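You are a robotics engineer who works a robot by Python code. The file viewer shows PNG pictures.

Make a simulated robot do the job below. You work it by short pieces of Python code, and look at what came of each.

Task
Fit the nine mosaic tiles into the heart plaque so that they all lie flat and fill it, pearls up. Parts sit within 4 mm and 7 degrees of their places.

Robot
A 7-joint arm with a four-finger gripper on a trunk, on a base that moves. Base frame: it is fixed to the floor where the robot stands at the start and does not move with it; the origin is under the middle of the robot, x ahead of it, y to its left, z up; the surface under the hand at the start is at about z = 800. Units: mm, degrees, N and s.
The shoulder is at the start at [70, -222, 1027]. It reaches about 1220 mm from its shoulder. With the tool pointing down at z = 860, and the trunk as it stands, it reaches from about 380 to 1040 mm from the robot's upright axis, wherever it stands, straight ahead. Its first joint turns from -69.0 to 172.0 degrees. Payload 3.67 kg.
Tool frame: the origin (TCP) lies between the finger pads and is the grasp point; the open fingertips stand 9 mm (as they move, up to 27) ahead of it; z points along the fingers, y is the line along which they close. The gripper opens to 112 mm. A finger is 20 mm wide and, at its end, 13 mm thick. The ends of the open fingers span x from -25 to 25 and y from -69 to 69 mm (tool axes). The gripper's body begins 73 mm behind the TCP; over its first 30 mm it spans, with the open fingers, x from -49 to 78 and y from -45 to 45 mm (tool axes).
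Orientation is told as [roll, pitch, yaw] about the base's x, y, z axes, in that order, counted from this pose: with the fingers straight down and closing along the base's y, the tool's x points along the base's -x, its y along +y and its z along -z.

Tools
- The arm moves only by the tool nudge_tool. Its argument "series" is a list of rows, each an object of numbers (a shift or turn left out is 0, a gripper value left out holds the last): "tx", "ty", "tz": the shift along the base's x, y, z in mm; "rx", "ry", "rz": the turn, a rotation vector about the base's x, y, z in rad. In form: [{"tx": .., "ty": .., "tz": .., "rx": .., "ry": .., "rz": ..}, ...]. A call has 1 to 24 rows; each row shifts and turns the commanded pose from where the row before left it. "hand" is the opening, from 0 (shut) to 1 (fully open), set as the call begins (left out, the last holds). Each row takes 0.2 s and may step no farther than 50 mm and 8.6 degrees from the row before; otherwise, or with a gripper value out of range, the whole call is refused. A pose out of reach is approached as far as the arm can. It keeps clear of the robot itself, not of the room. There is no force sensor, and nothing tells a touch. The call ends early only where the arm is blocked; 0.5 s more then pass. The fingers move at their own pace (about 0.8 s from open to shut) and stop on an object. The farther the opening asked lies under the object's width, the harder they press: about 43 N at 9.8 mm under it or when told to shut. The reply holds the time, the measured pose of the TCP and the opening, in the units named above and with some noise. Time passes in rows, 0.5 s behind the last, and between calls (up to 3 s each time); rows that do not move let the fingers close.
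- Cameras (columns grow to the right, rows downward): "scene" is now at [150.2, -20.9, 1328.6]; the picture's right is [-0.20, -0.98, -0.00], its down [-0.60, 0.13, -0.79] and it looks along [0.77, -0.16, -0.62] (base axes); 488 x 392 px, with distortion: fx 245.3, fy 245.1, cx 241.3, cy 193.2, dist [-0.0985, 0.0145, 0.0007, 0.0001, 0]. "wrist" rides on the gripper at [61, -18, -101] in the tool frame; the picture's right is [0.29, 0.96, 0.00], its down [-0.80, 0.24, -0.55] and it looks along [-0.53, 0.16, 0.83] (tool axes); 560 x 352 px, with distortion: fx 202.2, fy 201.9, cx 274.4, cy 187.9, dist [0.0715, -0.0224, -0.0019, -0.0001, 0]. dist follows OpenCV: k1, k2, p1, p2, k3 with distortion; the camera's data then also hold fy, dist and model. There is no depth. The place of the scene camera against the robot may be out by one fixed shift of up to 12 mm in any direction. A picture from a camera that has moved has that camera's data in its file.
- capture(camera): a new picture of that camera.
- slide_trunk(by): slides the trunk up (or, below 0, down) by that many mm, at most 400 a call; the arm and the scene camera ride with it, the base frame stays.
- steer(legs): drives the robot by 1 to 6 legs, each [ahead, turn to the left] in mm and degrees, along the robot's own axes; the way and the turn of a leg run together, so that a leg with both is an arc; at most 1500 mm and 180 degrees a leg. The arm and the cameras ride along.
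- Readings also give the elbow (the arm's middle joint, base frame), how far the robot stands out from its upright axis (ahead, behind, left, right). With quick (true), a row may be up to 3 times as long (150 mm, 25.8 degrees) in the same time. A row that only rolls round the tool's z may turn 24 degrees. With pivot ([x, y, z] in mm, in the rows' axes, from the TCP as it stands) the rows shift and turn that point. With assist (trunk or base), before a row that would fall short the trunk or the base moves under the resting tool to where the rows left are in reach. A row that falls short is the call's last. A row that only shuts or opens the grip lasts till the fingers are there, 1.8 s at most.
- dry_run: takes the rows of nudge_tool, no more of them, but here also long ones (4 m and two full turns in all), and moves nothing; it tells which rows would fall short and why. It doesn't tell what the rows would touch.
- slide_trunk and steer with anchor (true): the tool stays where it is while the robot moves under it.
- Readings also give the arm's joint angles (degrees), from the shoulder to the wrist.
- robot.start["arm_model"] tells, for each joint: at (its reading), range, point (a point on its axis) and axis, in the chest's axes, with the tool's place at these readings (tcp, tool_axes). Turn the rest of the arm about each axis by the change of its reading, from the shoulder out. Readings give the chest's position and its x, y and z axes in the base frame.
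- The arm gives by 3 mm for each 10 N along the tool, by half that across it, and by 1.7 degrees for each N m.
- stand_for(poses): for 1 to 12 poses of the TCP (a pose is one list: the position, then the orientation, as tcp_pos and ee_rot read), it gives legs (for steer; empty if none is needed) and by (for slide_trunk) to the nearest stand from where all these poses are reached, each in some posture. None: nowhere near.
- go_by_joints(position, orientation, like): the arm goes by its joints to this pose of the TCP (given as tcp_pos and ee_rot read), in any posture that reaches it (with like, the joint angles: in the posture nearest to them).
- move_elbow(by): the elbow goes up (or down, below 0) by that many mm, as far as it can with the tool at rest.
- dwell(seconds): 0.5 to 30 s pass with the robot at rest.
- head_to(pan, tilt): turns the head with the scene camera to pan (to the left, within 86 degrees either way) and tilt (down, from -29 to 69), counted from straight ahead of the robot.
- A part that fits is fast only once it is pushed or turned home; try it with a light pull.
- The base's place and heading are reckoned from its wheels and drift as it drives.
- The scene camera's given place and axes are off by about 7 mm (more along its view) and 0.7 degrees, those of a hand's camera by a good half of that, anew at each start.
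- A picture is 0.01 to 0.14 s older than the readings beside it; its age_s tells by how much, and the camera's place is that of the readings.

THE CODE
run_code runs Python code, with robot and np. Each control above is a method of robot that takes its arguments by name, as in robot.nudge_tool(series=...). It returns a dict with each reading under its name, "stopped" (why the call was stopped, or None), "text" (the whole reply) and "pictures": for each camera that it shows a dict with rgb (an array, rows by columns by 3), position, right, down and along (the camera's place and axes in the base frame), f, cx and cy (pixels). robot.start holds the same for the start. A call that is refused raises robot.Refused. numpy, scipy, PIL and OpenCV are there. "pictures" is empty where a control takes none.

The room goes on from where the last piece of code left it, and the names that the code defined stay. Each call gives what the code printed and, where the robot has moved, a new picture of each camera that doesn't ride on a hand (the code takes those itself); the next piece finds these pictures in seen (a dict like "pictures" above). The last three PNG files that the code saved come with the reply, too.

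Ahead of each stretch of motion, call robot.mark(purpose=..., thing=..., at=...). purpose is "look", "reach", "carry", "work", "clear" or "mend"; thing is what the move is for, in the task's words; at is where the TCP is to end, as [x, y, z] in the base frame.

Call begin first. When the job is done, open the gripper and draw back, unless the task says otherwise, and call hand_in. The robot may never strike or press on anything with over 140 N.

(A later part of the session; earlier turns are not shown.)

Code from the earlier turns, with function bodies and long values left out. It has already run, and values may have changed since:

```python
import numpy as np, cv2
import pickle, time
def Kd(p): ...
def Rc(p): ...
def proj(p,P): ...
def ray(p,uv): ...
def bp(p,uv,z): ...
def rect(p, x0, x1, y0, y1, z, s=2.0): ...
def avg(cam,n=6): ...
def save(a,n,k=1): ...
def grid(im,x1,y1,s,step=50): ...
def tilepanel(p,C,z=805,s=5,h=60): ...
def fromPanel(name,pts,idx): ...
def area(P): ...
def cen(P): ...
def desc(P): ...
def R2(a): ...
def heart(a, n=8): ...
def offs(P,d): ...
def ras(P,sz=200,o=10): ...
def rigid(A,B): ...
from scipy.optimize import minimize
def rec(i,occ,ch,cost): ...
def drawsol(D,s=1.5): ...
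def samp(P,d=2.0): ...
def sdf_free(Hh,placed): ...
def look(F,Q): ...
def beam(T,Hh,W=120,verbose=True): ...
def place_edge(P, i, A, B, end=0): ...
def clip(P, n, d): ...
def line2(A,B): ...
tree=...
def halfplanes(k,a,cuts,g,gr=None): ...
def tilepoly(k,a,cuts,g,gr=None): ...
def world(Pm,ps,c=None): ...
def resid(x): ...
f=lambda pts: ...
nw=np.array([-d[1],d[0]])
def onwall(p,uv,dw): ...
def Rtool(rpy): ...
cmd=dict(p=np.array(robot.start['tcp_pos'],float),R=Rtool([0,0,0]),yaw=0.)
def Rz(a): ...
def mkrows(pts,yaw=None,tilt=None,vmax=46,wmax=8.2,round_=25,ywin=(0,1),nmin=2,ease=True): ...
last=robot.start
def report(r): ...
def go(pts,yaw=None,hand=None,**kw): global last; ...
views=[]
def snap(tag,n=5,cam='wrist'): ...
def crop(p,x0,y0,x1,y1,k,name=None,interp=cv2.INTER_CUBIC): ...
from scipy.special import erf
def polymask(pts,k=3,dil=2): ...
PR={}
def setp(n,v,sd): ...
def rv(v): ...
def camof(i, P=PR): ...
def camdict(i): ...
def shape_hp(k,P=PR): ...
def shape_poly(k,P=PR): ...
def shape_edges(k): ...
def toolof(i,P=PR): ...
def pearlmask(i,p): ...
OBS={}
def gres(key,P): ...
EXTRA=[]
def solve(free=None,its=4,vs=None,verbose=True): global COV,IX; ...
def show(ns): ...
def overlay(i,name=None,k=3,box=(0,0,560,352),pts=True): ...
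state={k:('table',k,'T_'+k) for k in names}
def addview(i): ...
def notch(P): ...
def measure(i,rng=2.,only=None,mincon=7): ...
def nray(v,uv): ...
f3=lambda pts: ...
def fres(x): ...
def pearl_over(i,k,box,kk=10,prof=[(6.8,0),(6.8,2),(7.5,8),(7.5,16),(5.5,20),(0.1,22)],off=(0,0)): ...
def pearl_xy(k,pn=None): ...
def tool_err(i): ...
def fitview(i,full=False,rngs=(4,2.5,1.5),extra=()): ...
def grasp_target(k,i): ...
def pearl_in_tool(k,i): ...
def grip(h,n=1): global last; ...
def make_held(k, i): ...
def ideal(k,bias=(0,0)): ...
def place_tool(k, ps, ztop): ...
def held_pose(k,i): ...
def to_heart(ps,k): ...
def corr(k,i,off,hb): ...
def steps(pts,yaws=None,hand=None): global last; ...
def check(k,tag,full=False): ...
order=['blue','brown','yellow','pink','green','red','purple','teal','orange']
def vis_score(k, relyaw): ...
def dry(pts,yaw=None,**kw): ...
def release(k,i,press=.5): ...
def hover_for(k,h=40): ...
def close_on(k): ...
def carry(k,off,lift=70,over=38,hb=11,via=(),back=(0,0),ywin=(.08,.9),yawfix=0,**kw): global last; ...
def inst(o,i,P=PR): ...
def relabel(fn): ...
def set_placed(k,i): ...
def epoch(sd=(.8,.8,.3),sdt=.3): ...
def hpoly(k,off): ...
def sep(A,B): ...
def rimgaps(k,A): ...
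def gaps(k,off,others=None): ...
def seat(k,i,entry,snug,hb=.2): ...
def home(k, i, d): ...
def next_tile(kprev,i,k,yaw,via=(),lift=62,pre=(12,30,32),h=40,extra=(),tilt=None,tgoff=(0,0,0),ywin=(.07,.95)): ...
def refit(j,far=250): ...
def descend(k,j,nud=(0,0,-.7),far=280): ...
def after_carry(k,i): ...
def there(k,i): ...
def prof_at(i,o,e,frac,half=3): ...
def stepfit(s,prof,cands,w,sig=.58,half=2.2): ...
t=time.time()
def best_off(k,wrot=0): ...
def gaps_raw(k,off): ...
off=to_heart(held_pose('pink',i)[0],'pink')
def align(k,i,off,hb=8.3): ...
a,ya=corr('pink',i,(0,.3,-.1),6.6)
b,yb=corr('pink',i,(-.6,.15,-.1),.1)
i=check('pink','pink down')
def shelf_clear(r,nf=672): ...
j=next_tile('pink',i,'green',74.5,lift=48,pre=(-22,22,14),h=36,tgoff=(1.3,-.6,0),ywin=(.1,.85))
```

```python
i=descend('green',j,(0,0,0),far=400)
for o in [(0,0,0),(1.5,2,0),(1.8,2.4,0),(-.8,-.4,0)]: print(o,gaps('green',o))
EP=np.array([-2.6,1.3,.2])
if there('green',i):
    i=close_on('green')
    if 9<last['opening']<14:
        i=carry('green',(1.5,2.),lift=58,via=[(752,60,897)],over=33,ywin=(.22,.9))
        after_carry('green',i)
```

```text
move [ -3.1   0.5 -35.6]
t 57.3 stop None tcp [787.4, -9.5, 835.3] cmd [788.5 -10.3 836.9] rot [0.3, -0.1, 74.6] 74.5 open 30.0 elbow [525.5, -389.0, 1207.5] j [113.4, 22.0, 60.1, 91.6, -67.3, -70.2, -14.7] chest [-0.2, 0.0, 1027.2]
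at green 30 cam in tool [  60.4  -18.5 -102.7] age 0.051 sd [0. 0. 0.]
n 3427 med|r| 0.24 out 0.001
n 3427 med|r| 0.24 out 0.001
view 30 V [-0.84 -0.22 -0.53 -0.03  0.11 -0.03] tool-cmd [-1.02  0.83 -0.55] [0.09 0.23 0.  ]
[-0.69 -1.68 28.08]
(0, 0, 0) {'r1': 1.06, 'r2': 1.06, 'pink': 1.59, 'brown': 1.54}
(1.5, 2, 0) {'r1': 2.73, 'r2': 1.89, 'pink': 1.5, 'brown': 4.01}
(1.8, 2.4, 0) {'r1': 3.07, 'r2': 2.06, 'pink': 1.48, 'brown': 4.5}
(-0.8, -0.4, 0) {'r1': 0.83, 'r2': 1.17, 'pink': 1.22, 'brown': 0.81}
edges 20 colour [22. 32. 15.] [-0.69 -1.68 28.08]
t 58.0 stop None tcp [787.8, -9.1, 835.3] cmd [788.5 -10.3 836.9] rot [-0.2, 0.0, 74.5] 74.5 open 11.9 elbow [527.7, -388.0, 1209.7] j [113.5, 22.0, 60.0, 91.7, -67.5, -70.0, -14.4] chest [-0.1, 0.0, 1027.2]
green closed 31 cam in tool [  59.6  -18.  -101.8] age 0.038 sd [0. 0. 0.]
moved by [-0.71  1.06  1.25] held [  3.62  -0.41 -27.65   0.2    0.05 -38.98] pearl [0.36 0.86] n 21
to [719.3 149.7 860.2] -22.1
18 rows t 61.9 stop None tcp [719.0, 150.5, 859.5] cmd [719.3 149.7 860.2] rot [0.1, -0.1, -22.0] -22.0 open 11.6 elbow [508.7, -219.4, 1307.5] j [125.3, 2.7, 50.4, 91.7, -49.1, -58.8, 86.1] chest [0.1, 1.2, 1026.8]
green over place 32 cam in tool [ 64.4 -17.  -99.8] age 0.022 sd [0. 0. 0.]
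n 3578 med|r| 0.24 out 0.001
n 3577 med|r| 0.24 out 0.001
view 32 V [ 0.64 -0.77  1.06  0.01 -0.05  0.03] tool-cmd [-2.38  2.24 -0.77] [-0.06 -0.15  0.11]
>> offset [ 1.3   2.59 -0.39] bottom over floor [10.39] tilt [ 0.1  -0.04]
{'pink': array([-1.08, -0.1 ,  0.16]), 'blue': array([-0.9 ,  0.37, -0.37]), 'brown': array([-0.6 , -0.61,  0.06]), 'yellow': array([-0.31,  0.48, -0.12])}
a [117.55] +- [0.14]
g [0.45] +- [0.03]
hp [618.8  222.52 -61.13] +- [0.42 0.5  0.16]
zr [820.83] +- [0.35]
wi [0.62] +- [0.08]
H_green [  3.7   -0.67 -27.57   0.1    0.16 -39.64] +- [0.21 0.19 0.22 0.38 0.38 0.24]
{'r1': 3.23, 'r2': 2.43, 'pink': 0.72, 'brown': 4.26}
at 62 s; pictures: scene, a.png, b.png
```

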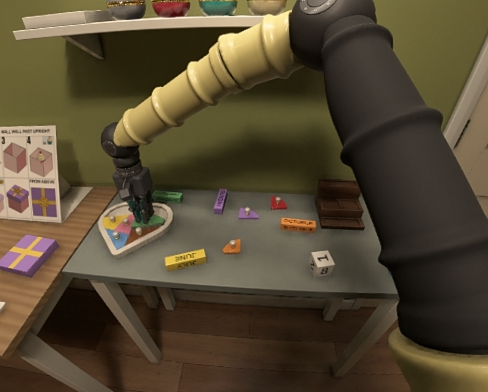

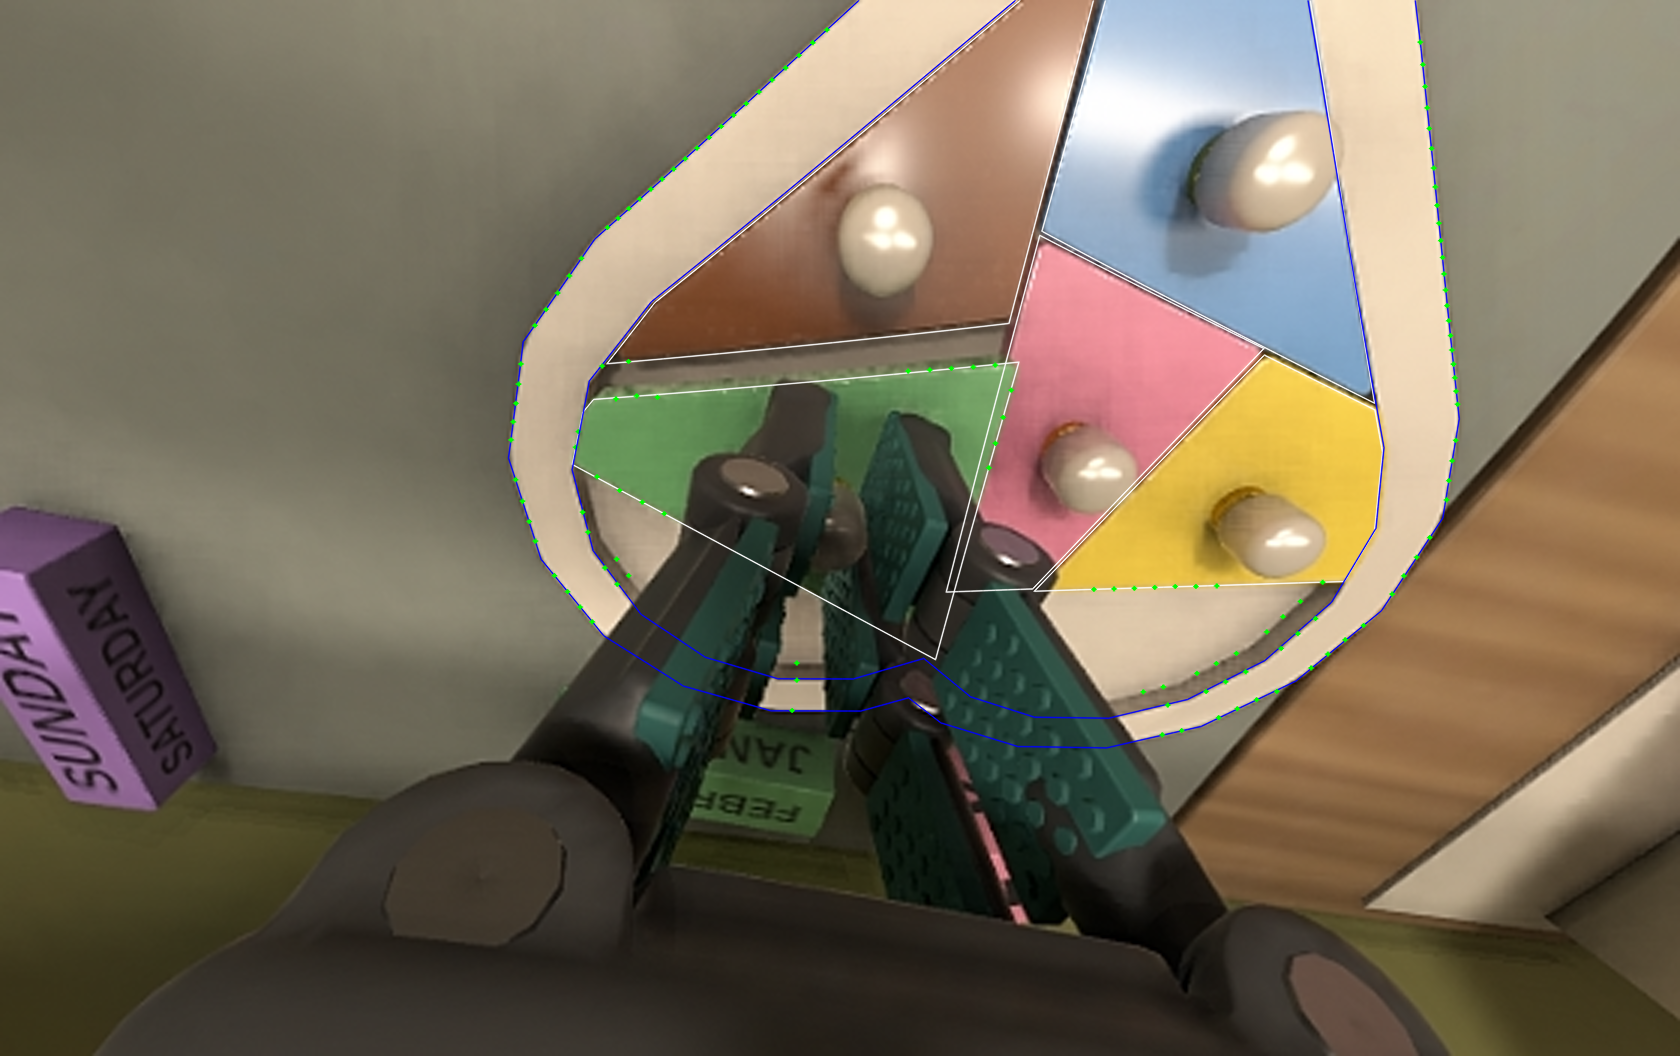

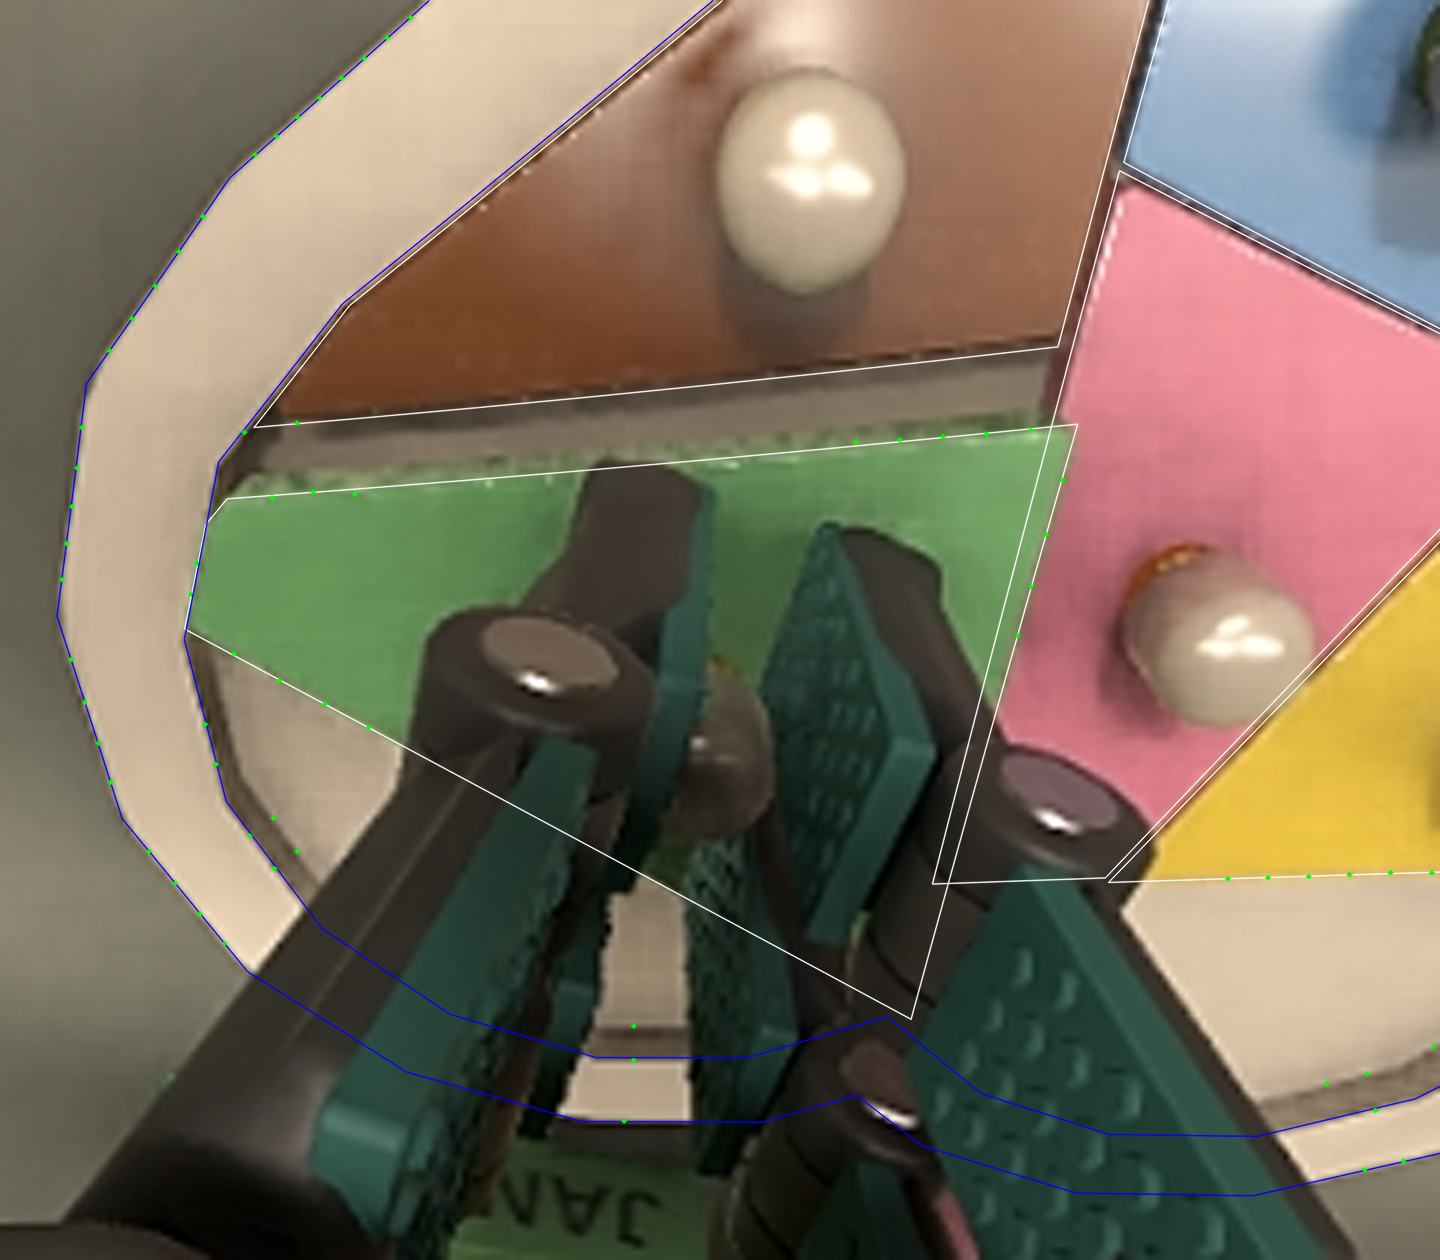

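```python
i=seat('green',i,(1.4,1.8,.1),(-1.0,-.9,0.05),hb=.3)
overlay(i,'a.png',6,(160,50,400,260)); crop(views[i],160,50,400,260,6,'b.png');
```

```text
entry {'r1': 2.59, 'r2': 1.78, 'pink': 1.62, 'brown': 3.92} snug {'r0': 3.87, 'r1': 0.39, 'r2': 0.87, 'pink': 1.42, 'brown': 0.43}
t 63.2 stop None tcp [715.1, 149.7, 848.6] cmd [715.1 150.  850.1] rot [0.0, -0.1, -21.4] -21.5 open 11.6 elbow [511.0, -218.8, 1303.8] j [124.7, 2.8, 50.4, 92.4, -50.2, -58.2, 86.5] chest [0.1, 1.0, 1027.1]
green down 33 cam in tool [  61.8  -17.7 -101.7] age 0.028 sd [0. 0. 0.]
view 33 V [-0.89  0.68  0.35  0.    0.01  0.01] tool-cmd [-1.51  1.03 -0.42] [-0.06 -0.12  0.25]
>> offset [ 0.46 -0.73  0.19] bottom over floor [0.64] tilt [ 0.09 -0.01]
{'r1': 0.32, 'r2': 0.2, 'pink': 2.5, 'brown': 1.18}
at 63 s; pictures: scene, a.png, b.png
```

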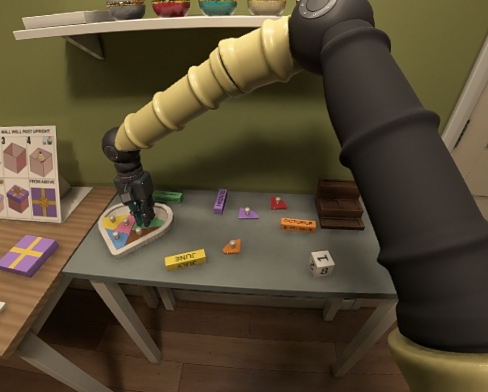

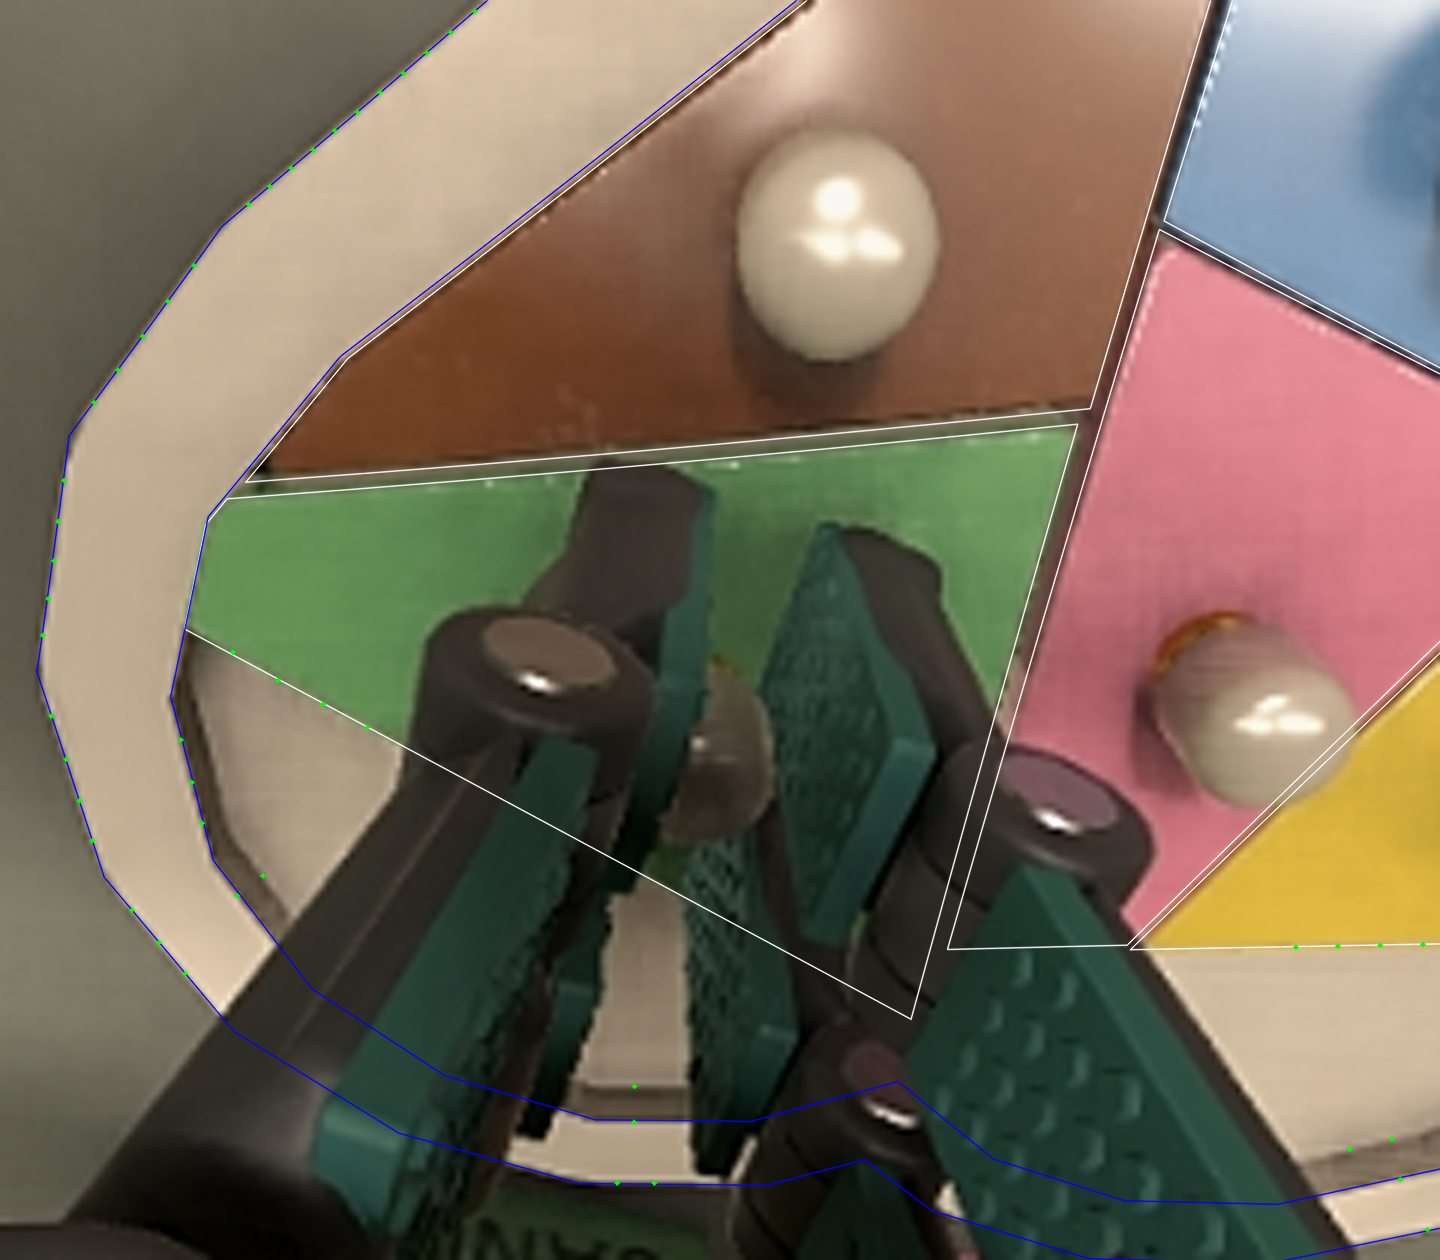

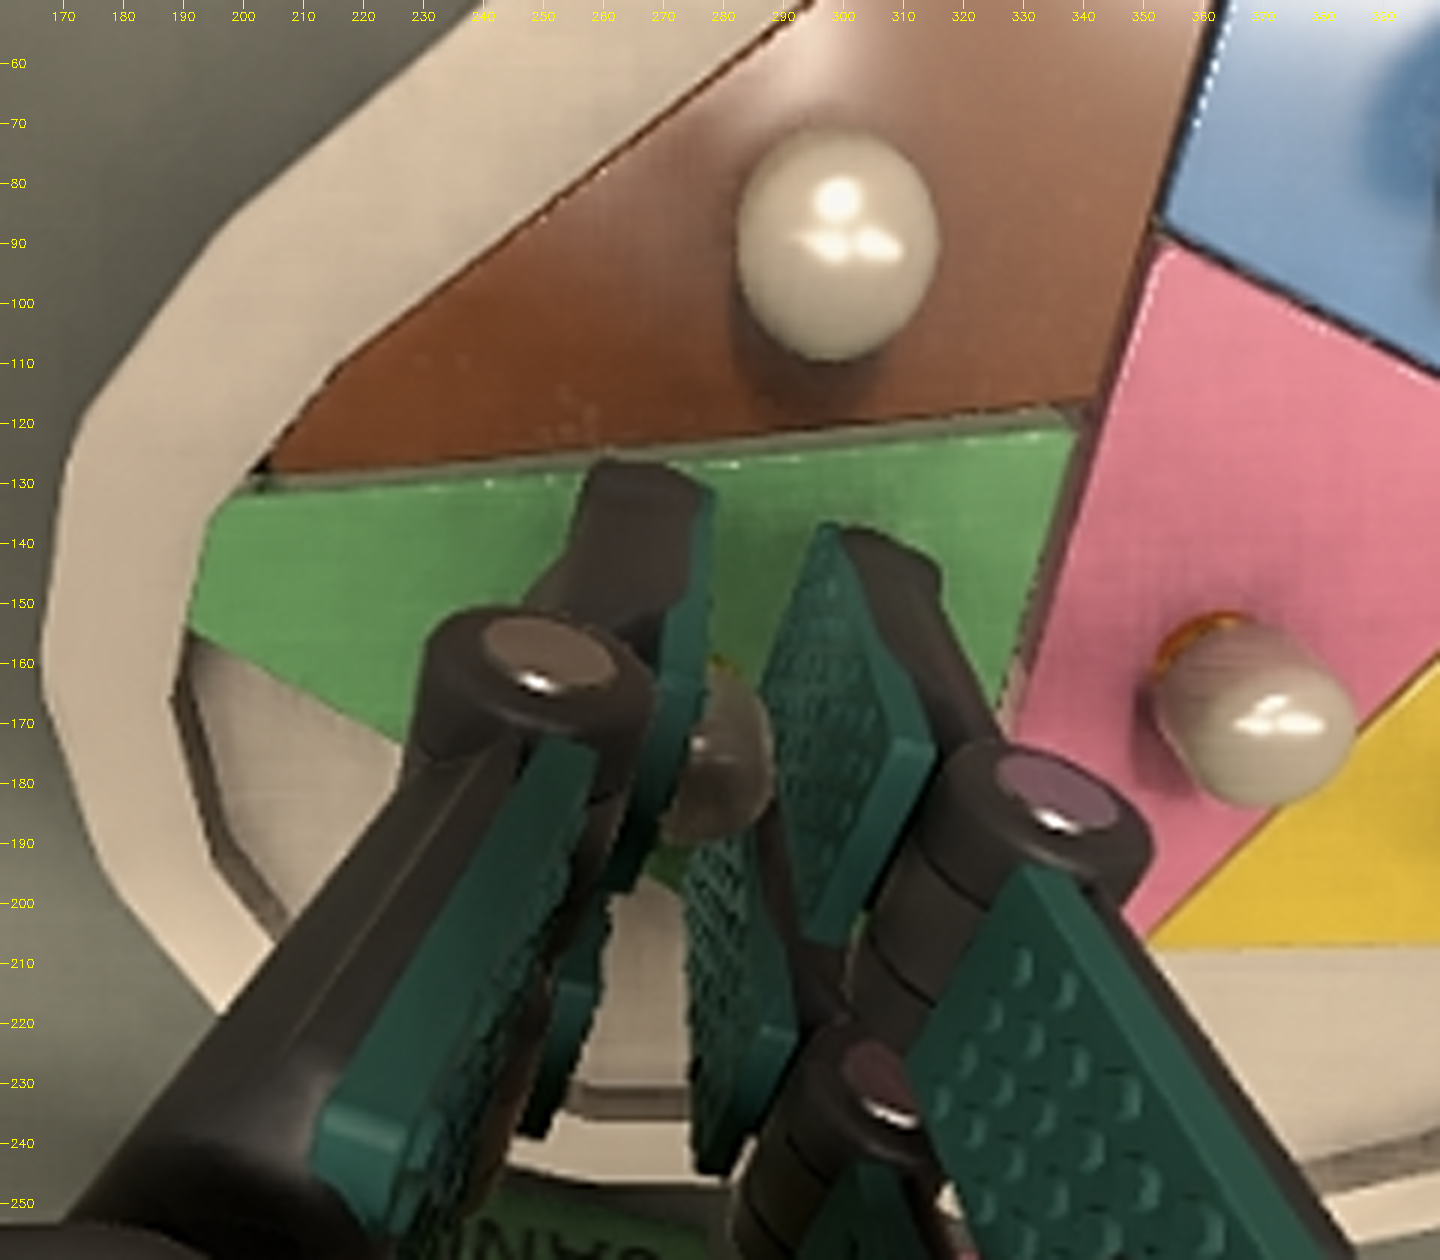

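```python
def home(k,i,d,dz=0):
    robot.mark(purpose='work',thing=k+' mosaic tile',at=[float(v) for v in cmd['p']])
    dd=np.r_[R2(PR['hp'][2])@np.array(d[:2]),0]; p0=cmd['p'].copy()
    steps([p0+dd*.8,p0+dd+[0,0,dz]],[cmd['yaw']+(d[2] if len(d)>2 else 0)])
    i=check(k,k+' home'); print(gaps(k,to_heart(held_pose(k,i)[0],k))); return i
i=home('green',i,(-1.4,0,-.1))
off=to_heart(held_pose('green',i)[0],'green')
if off[0]*.92+off[1]*.39<-.3:
    tg=hover_for('red',32); p0=cmd['p'].copy(); path=[p0+[0,0,50],(682,-205,882)]; kw=dict(yaw=-20,round_=40)
    if dry(path+[tg],**kw):
        release('green',i); epoch()
        robot.mark(purpose='reach',thing='red mosaic tile',at=[float(v) for v in tg-[0,0,32]])
        go(path,**kw); print('shelf',shelf_clear(last))
        snap('to red'); j=len(views)-1; addview(j); fitview(j,True); overlay(j,'a.png')
```

```text
t 63.7 stop None tcp [714.9, 152.1, 850.1] cmd [714.4 151.2 850.1] rot [0.1, -0.1, -21.9] -21.6 open 11.6 elbow [511.6, -222.3, 1305.1] j [124.8, 2.7, 50.3, 92.4, -50.0, -58.1, 86.9] chest [0.0, 1.2, 1027.1]
green home 34 cam in tool [  62.4  -19.2 -100.8] age 0.03 sd [0. 0. 0.]
view 34 V [-0.32  0.75 -0.21  0.    0.09  0.12] tool-cmd [-1.7   1.11 -0.44] [-0.05 -0.07 -0.09]
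>> offset [-1.1  -0.9  -0.25] bottom over floor [0.62] tilt [0.1  0.04]
{'r0': 3.74, 'r1': 0.32, 'r2': 0.88, 'pink': 1.15, 'brown': 0.16}
t 64.3 stop None tcp [711.8, 151.7, 849.0] cmd [714.4 151.2 850.1] rot [0.1, 0.0, -21.9] -21.6 open 30.2 elbow [509.2, -219.3, 1304.6] j [124.8, 2.6, 50.3, 92.5, -49.9, -58.1, 86.9] chest [-0.1, 1.0, 1027.1]
11 rows t 67.0 stop None tcp [680.5, -203.2, 881.2] cmd [ 682. -205.  882.] rot [0.3, 0.2, -20.1] -20.0 open 30.2 elbow [384.3, -512.3, 1321.8] j [137.2, 36.4, 36.5, 112.5, -59.7, -60.5, 70.3] chest [0.1, 1.0, 1027.2]
shelf 50.0
to red 35 cam in tool [  60.3  -17.7 -102.7] age 0.028 sd [0. 0. 0.]
n 3825 med|r| 0.23 out 0.002
n 3825 med|r| 0.23 out 0.002
view 35 V [-0.24  0.48 -0.6   0.04  0.04 -0.03] tool-cmd [-1.13  1.9   0.23] [ 0.16  0.15 -0.19]
at 67 s; pictures: scene, a.png
```

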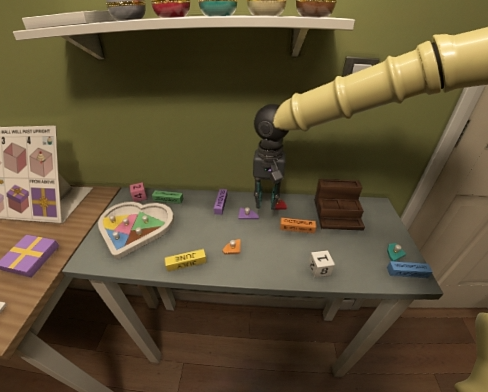

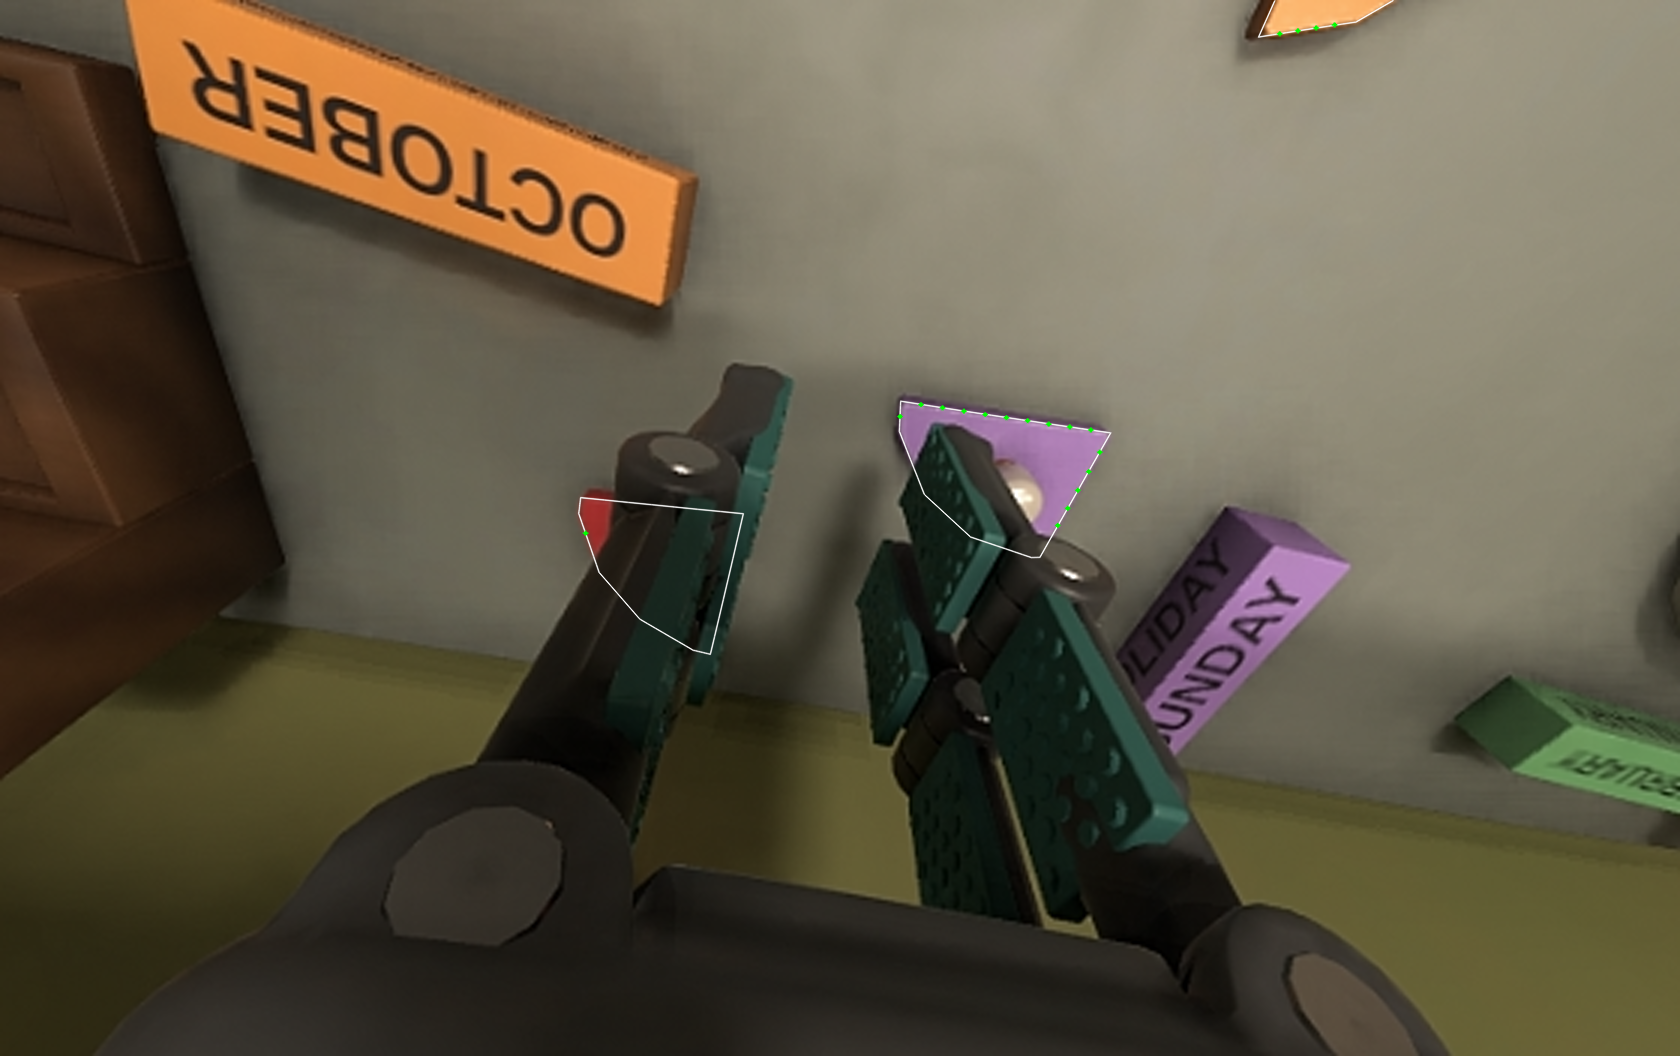

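```python
tg=hover_for('red',32)+[-.2,-1,0]
go([tg+[-6,8,6],tg],vmax=35); print('shelf',shelf_clear(last))
snap('over red'); j=len(views)-1; addview(j); views[j]['far']=300; fitview(j,True,rngs=(6,4,2.5,1.5),extra=['T_red']); pt=pearl_in_tool('red',j); print(pt)
overlay(j,'c.png')
for o in [(0,0,0),(1.5,0,0),(2,0,0),(2,.3,0),(-.4,.3,0),(-.5,.2,0)]: print(o,gaps('red',o))
if len(OBS[(j,state['red'])][0])>10 and np.hypot(pt[0],pt[1])<6:
    i=descend('red',j,(-.3,0,0),far=300); print(there('red',i))
```

```text
4 rows t 68.2 stop None tcp [730.0, -260.7, 867.4] cmd [ 730.5 -261.2  868.3] rot [0.2, 0.3, -20.1] -20.0 open 30.2 elbow [391.3, -532.8, 1295.1] j [134.1, 39.0, 35.4, 105.4, -60.4, -62.4, 62.7] chest [-0.2, 1.0, 1027.1]
shelf 43.0
over red 36 cam in tool [  62.6  -17.  -102. ] age 0.033 sd [0. 0. 0.]
n 3875 med|r| 0.23 out 0.002
n 3875 med|r| 0.23 out 0.002
view 36 V [-0.17 -0.87 -0.27 -0.1   0.02 -0.01] tool-cmd [-1.87  0.45 -0.16] [ 0.04  0.22 -0.3 ]
[-0.58  1.71 60.13]
(0, 0, 0) {'r11': 1.09, 'r12': 1.09, 'r13': 1.09, 'r14': 1.09, 'r15': 1.09, 'yellow': 0.57}
(1.5, 0, 0) {'r11': 0.26, 'r12': 0.8, 'r13': 1.38, 'r14': 1.92, 'r15': 2.34, 'yellow': 1.35}
(2, 0, 0) {'r11': -0.02, 'r12': 0.7, 'r13': 1.48, 'r14': 2.2, 'r15': 2.75, 'yellow': 1.61}
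(2, 0.3, 0) {'r11': -0.27, 'r12': 0.41, 'r13': 1.19, 'r14': 1.95, 'r15': 2.59, 'yellow': 1.86}
(-0.4, 0.3, 0) {'r11': 1.06, 'r12': 0.87, 'r13': 0.72, 'r14': 0.62, 'r15': 0.59, 'yellow': 0.62}
(-0.5, 0.2, 0) {'r11': 1.2, 'r12': 0.99, 'r13': 0.8, 'r14': 0.65, 'r15': 0.56, 'yellow': 0.48}
move [  0.7   1.4 -31.8]
t 69.2 stop None tcp [730.9, -259.2, 835.6] cmd [ 731.1 -259.8  836.5] rot [0.2, 0.2, -20.1] -20.0 open 30.2 elbow [404.1, -530.4, 1285.9] j [131.9, 38.4, 34.6, 105.7, -62.0, -59.8, 63.8] chest [0.1, 0.8, 1027.3]
at red 37 cam in tool [  62.3  -18.  -102. ] age 0.021 sd [0. 0. 0.]
n 3922 med|r| 0.23 out 0.002
n 3922 med|r| 0.23 out 0.002
view 37 V [-0.63 -0.25  0.05 -0.03  0.05 -0.02] tool-cmd [-2.23  0.24  0.13] [ 0.03  0.19 -0.28]
[-0.62  0.48 28.58]
edges 9 colour [121.  41.  38.] [-0.62  0.48 28.58]
True
at 69 s; pictures: scene, c.png, a.png
```

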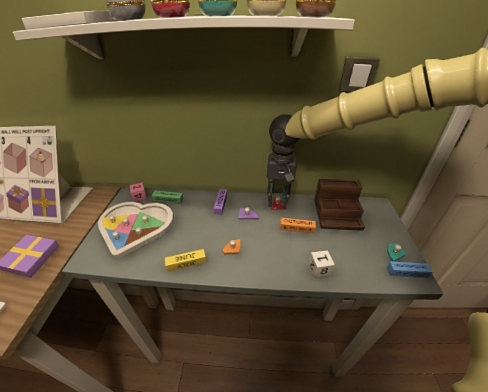

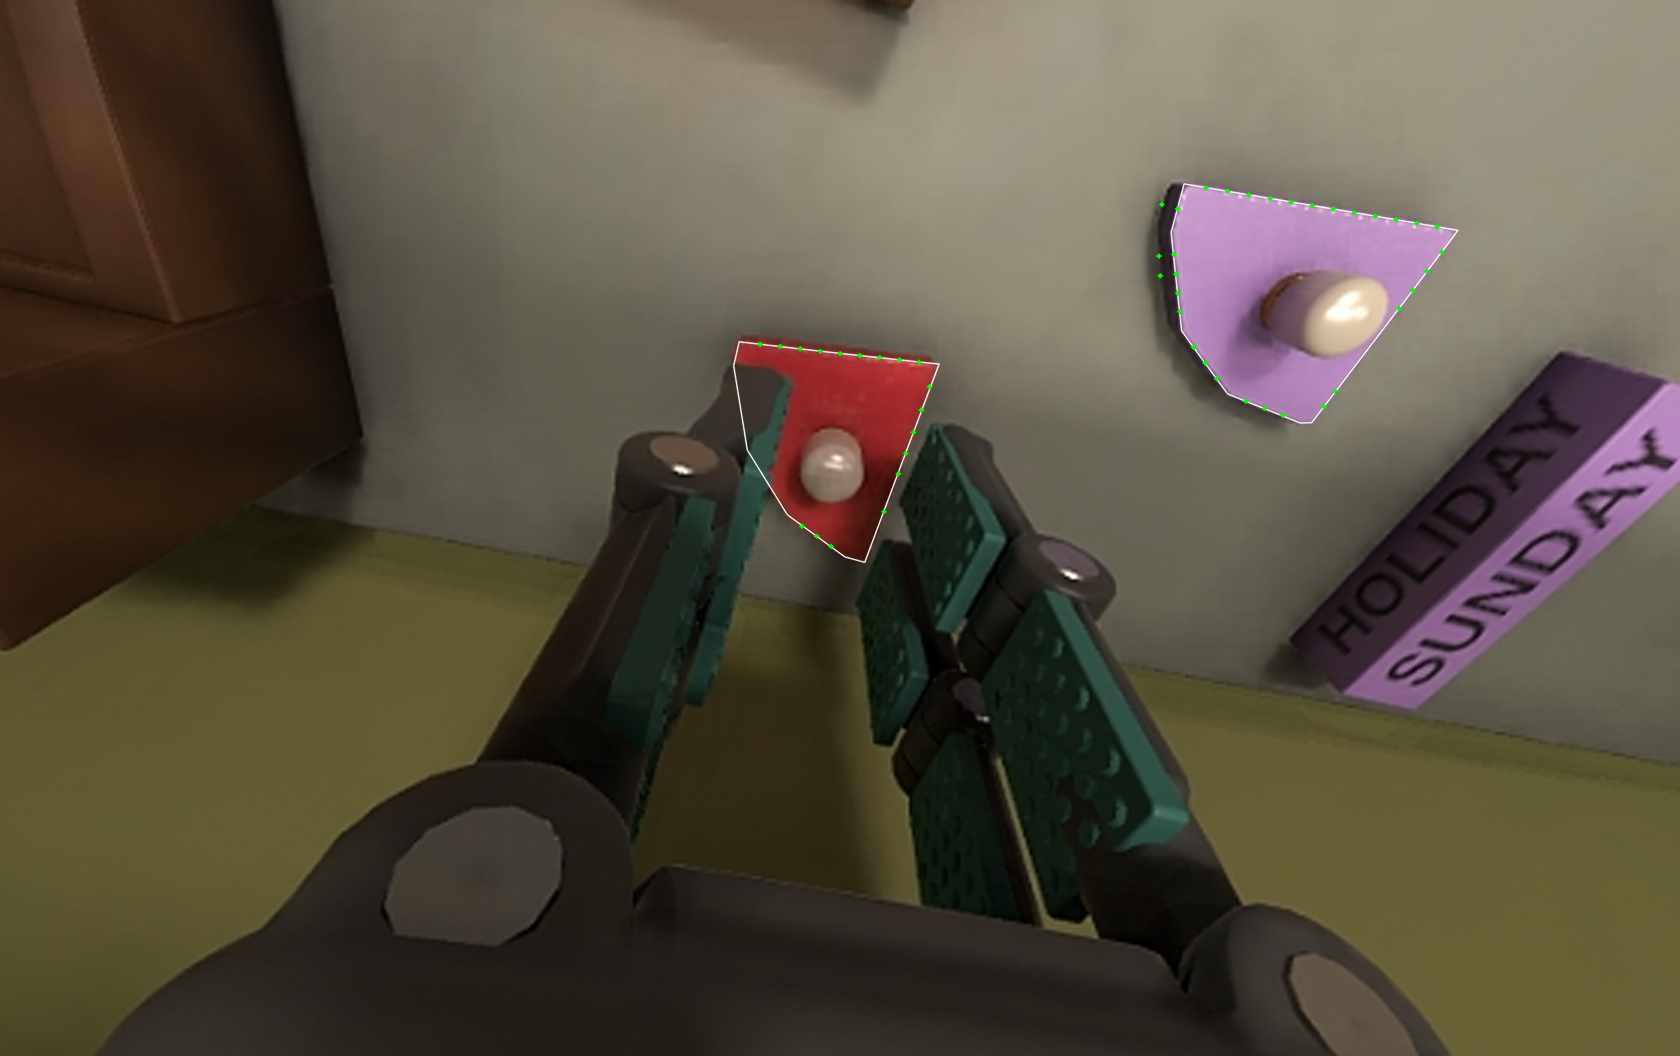

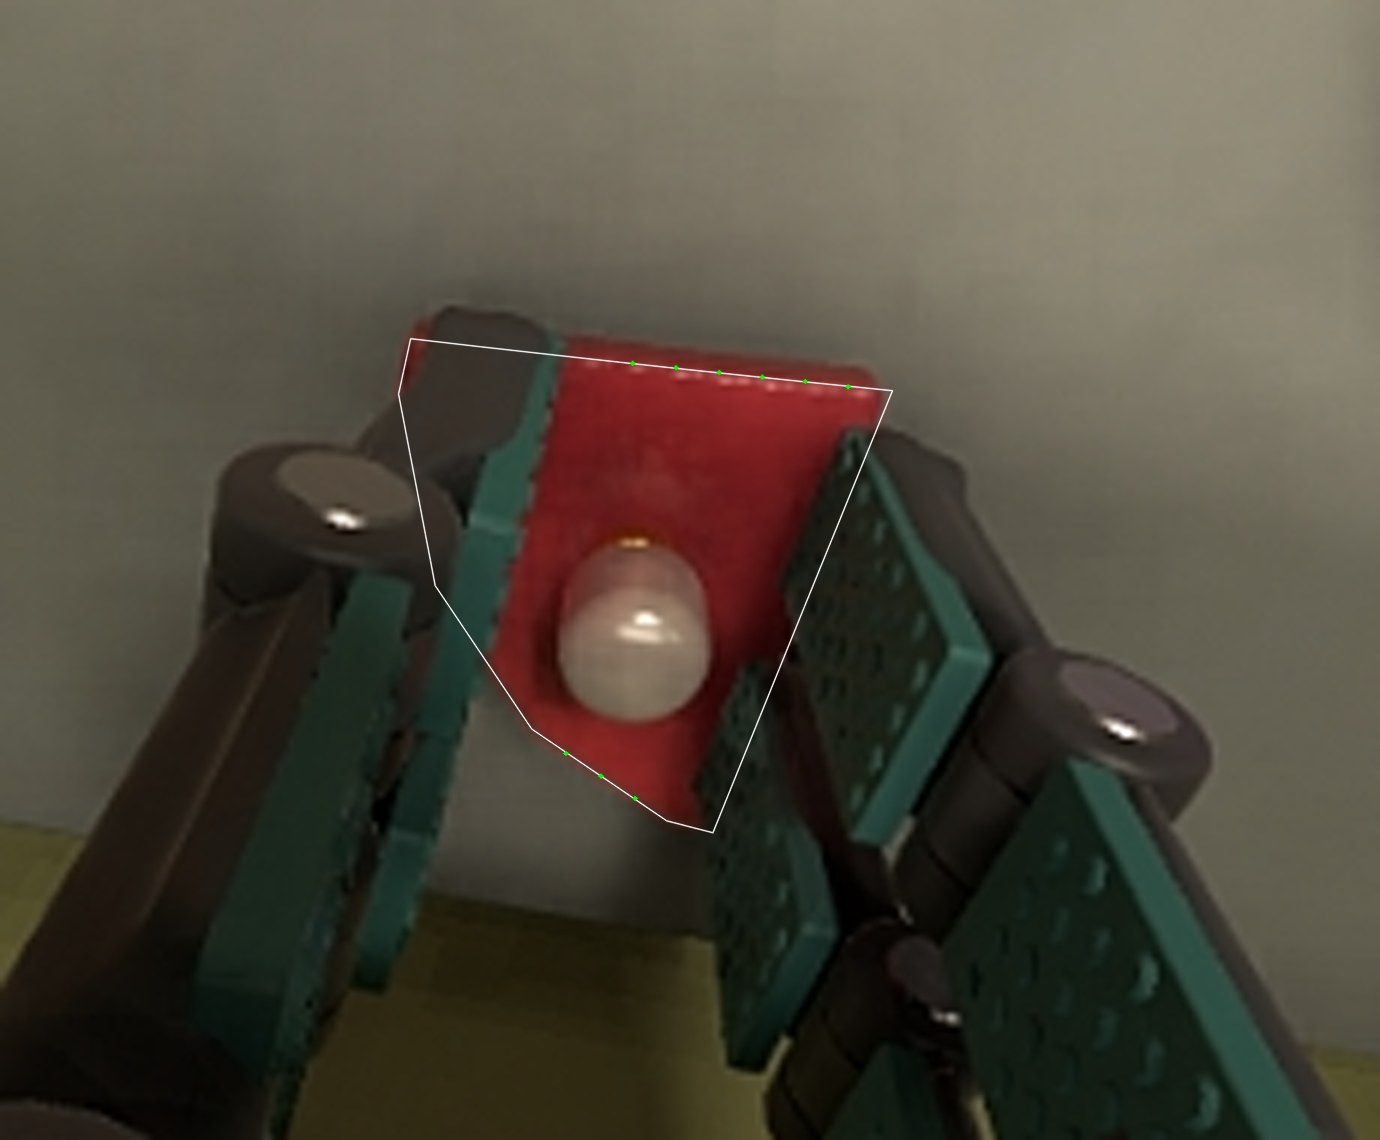

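```python
def pearl_held(k,P=PR): x=P['H_'+k]; return x[:2]+R2(x[5])@cen(shape_poly(k,P))
done=[k for k in order if 'H_'+k in PR]
print({k:pearl_held(k).round(2) for k in done})
setp('pp',np.mean([pearl_held(k) for k in done],0),1.)
def tie(k): EXTRA.append(((lambda P,k=k:(pearl_held(k,P)-P['pp'])/.2),['H_'+k,'pp','a']+[f'c{c}' for c,s in tree[k]]))
for k in done: tie(k)
i=close_on('red'); views[i]['far']=300; measure(i,1.5); tie('red'); solve(its=2); print(PR['pp'],pearl_held('red'))
EP=np.array([-1.6,1.3,0.])
if 9<last['opening']<14:
    i=carry('red',(1.3,-.5),lift=52,via=[(700,-180,895)],over=33,ywin=(.2,.9))
    after_carry('red',i)
```

```text
{'blue': array([0.01, 0.59]), 'brown': array([0.79, 0.81]), 'yellow': array([0.67, 0.56]), 'pink': array([0.45, 0.73]), 'green': array([0.5 , 0.62])}
t 70.0 stop None tcp [730.5, -258.6, 835.1] cmd [ 731.1 -259.8  836.5] rot [0.2, 0.2, -20.1] -20.0 open 11.4 elbow [404.6, -529.6, 1284.8] j [131.9, 38.4, 34.6, 105.7, -62.0, -59.7, 63.8] chest [0.1, 0.7, 1027.2]
red closed 38 cam in tool [  60.9  -17.9 -101.9] age 0.025 sd [0. 0. 0.]
moved by [0.46 0.54 1.66] held [   0.83   -1.17  -28.14    0.01   -0.26 -145.59] pearl [0.64 0.33] n 6
n 3966 med|r| 0.23 out 0.002
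[0.4784114  0.61120189] [0.51263377 0.56799971]
to [781.1 246.2 860.5] 84.4
21 rows t 74.6 stop None tcp [781.3, 247.7, 859.8] cmd [781.1 246.2 860.5] rot [0.1, 0.1, 84.2] 84.5 open 11.4 elbow [560.1, -164.6, 1190.5] j [110.6, -2.5, 65.7, 71.8, -61.5, -74.5, -18.4] chest [0.0, 1.2, 1026.4]
red over place 39 cam in tool [  62.3  -16.4 -101.3] age 0.028 sd [0. 0. 0.]
n 4052 med|r| 0.23 out 0.001
n 4052 med|r| 0.23 out 0.001
view 39 V [ 0.89  0.06 -0.94  0.2   0.15 -0.  ] tool-cmd [-0.81  0.66 -1.07] [ 0.09  0.23 -0.38]
>> offset [ 2.19  0.43 -0.21] bottom over floor [9.96] tilt [0.3  0.21]
{'green': array([-1.32, -1.2 , -0.24]), 'pink': array([-0.93,  0.14,  0.24]), 'blue': array([-0.9 ,  0.37, -0.37]), 'brown': array([-0.6 , -0.61,  0.06]), 'yellow': array([-0.43,  0.29, -0.27])}
a [117.53] +- [0.12]
g [0.45] +- [0.03]
hp [618.23 222.49 -61.19] +- [0.64 0.66 0.16]
zr [820.68] +- [0.31]
wi [0.6] +- [0.07]
H_red [   0.74   -1.03  -28.09   -0.     -0.22 -145.57] +- [0.22 0.25 0.24 0.4  0.4  0.6 ]
{'r11': -0.48, 'r12': 0.2, 'r13': 1.0, 'r14': 1.8, 'r15': 2.55, 'yellow': 2.36}
at 75 s; pictures: scene, a.png, b.png
```

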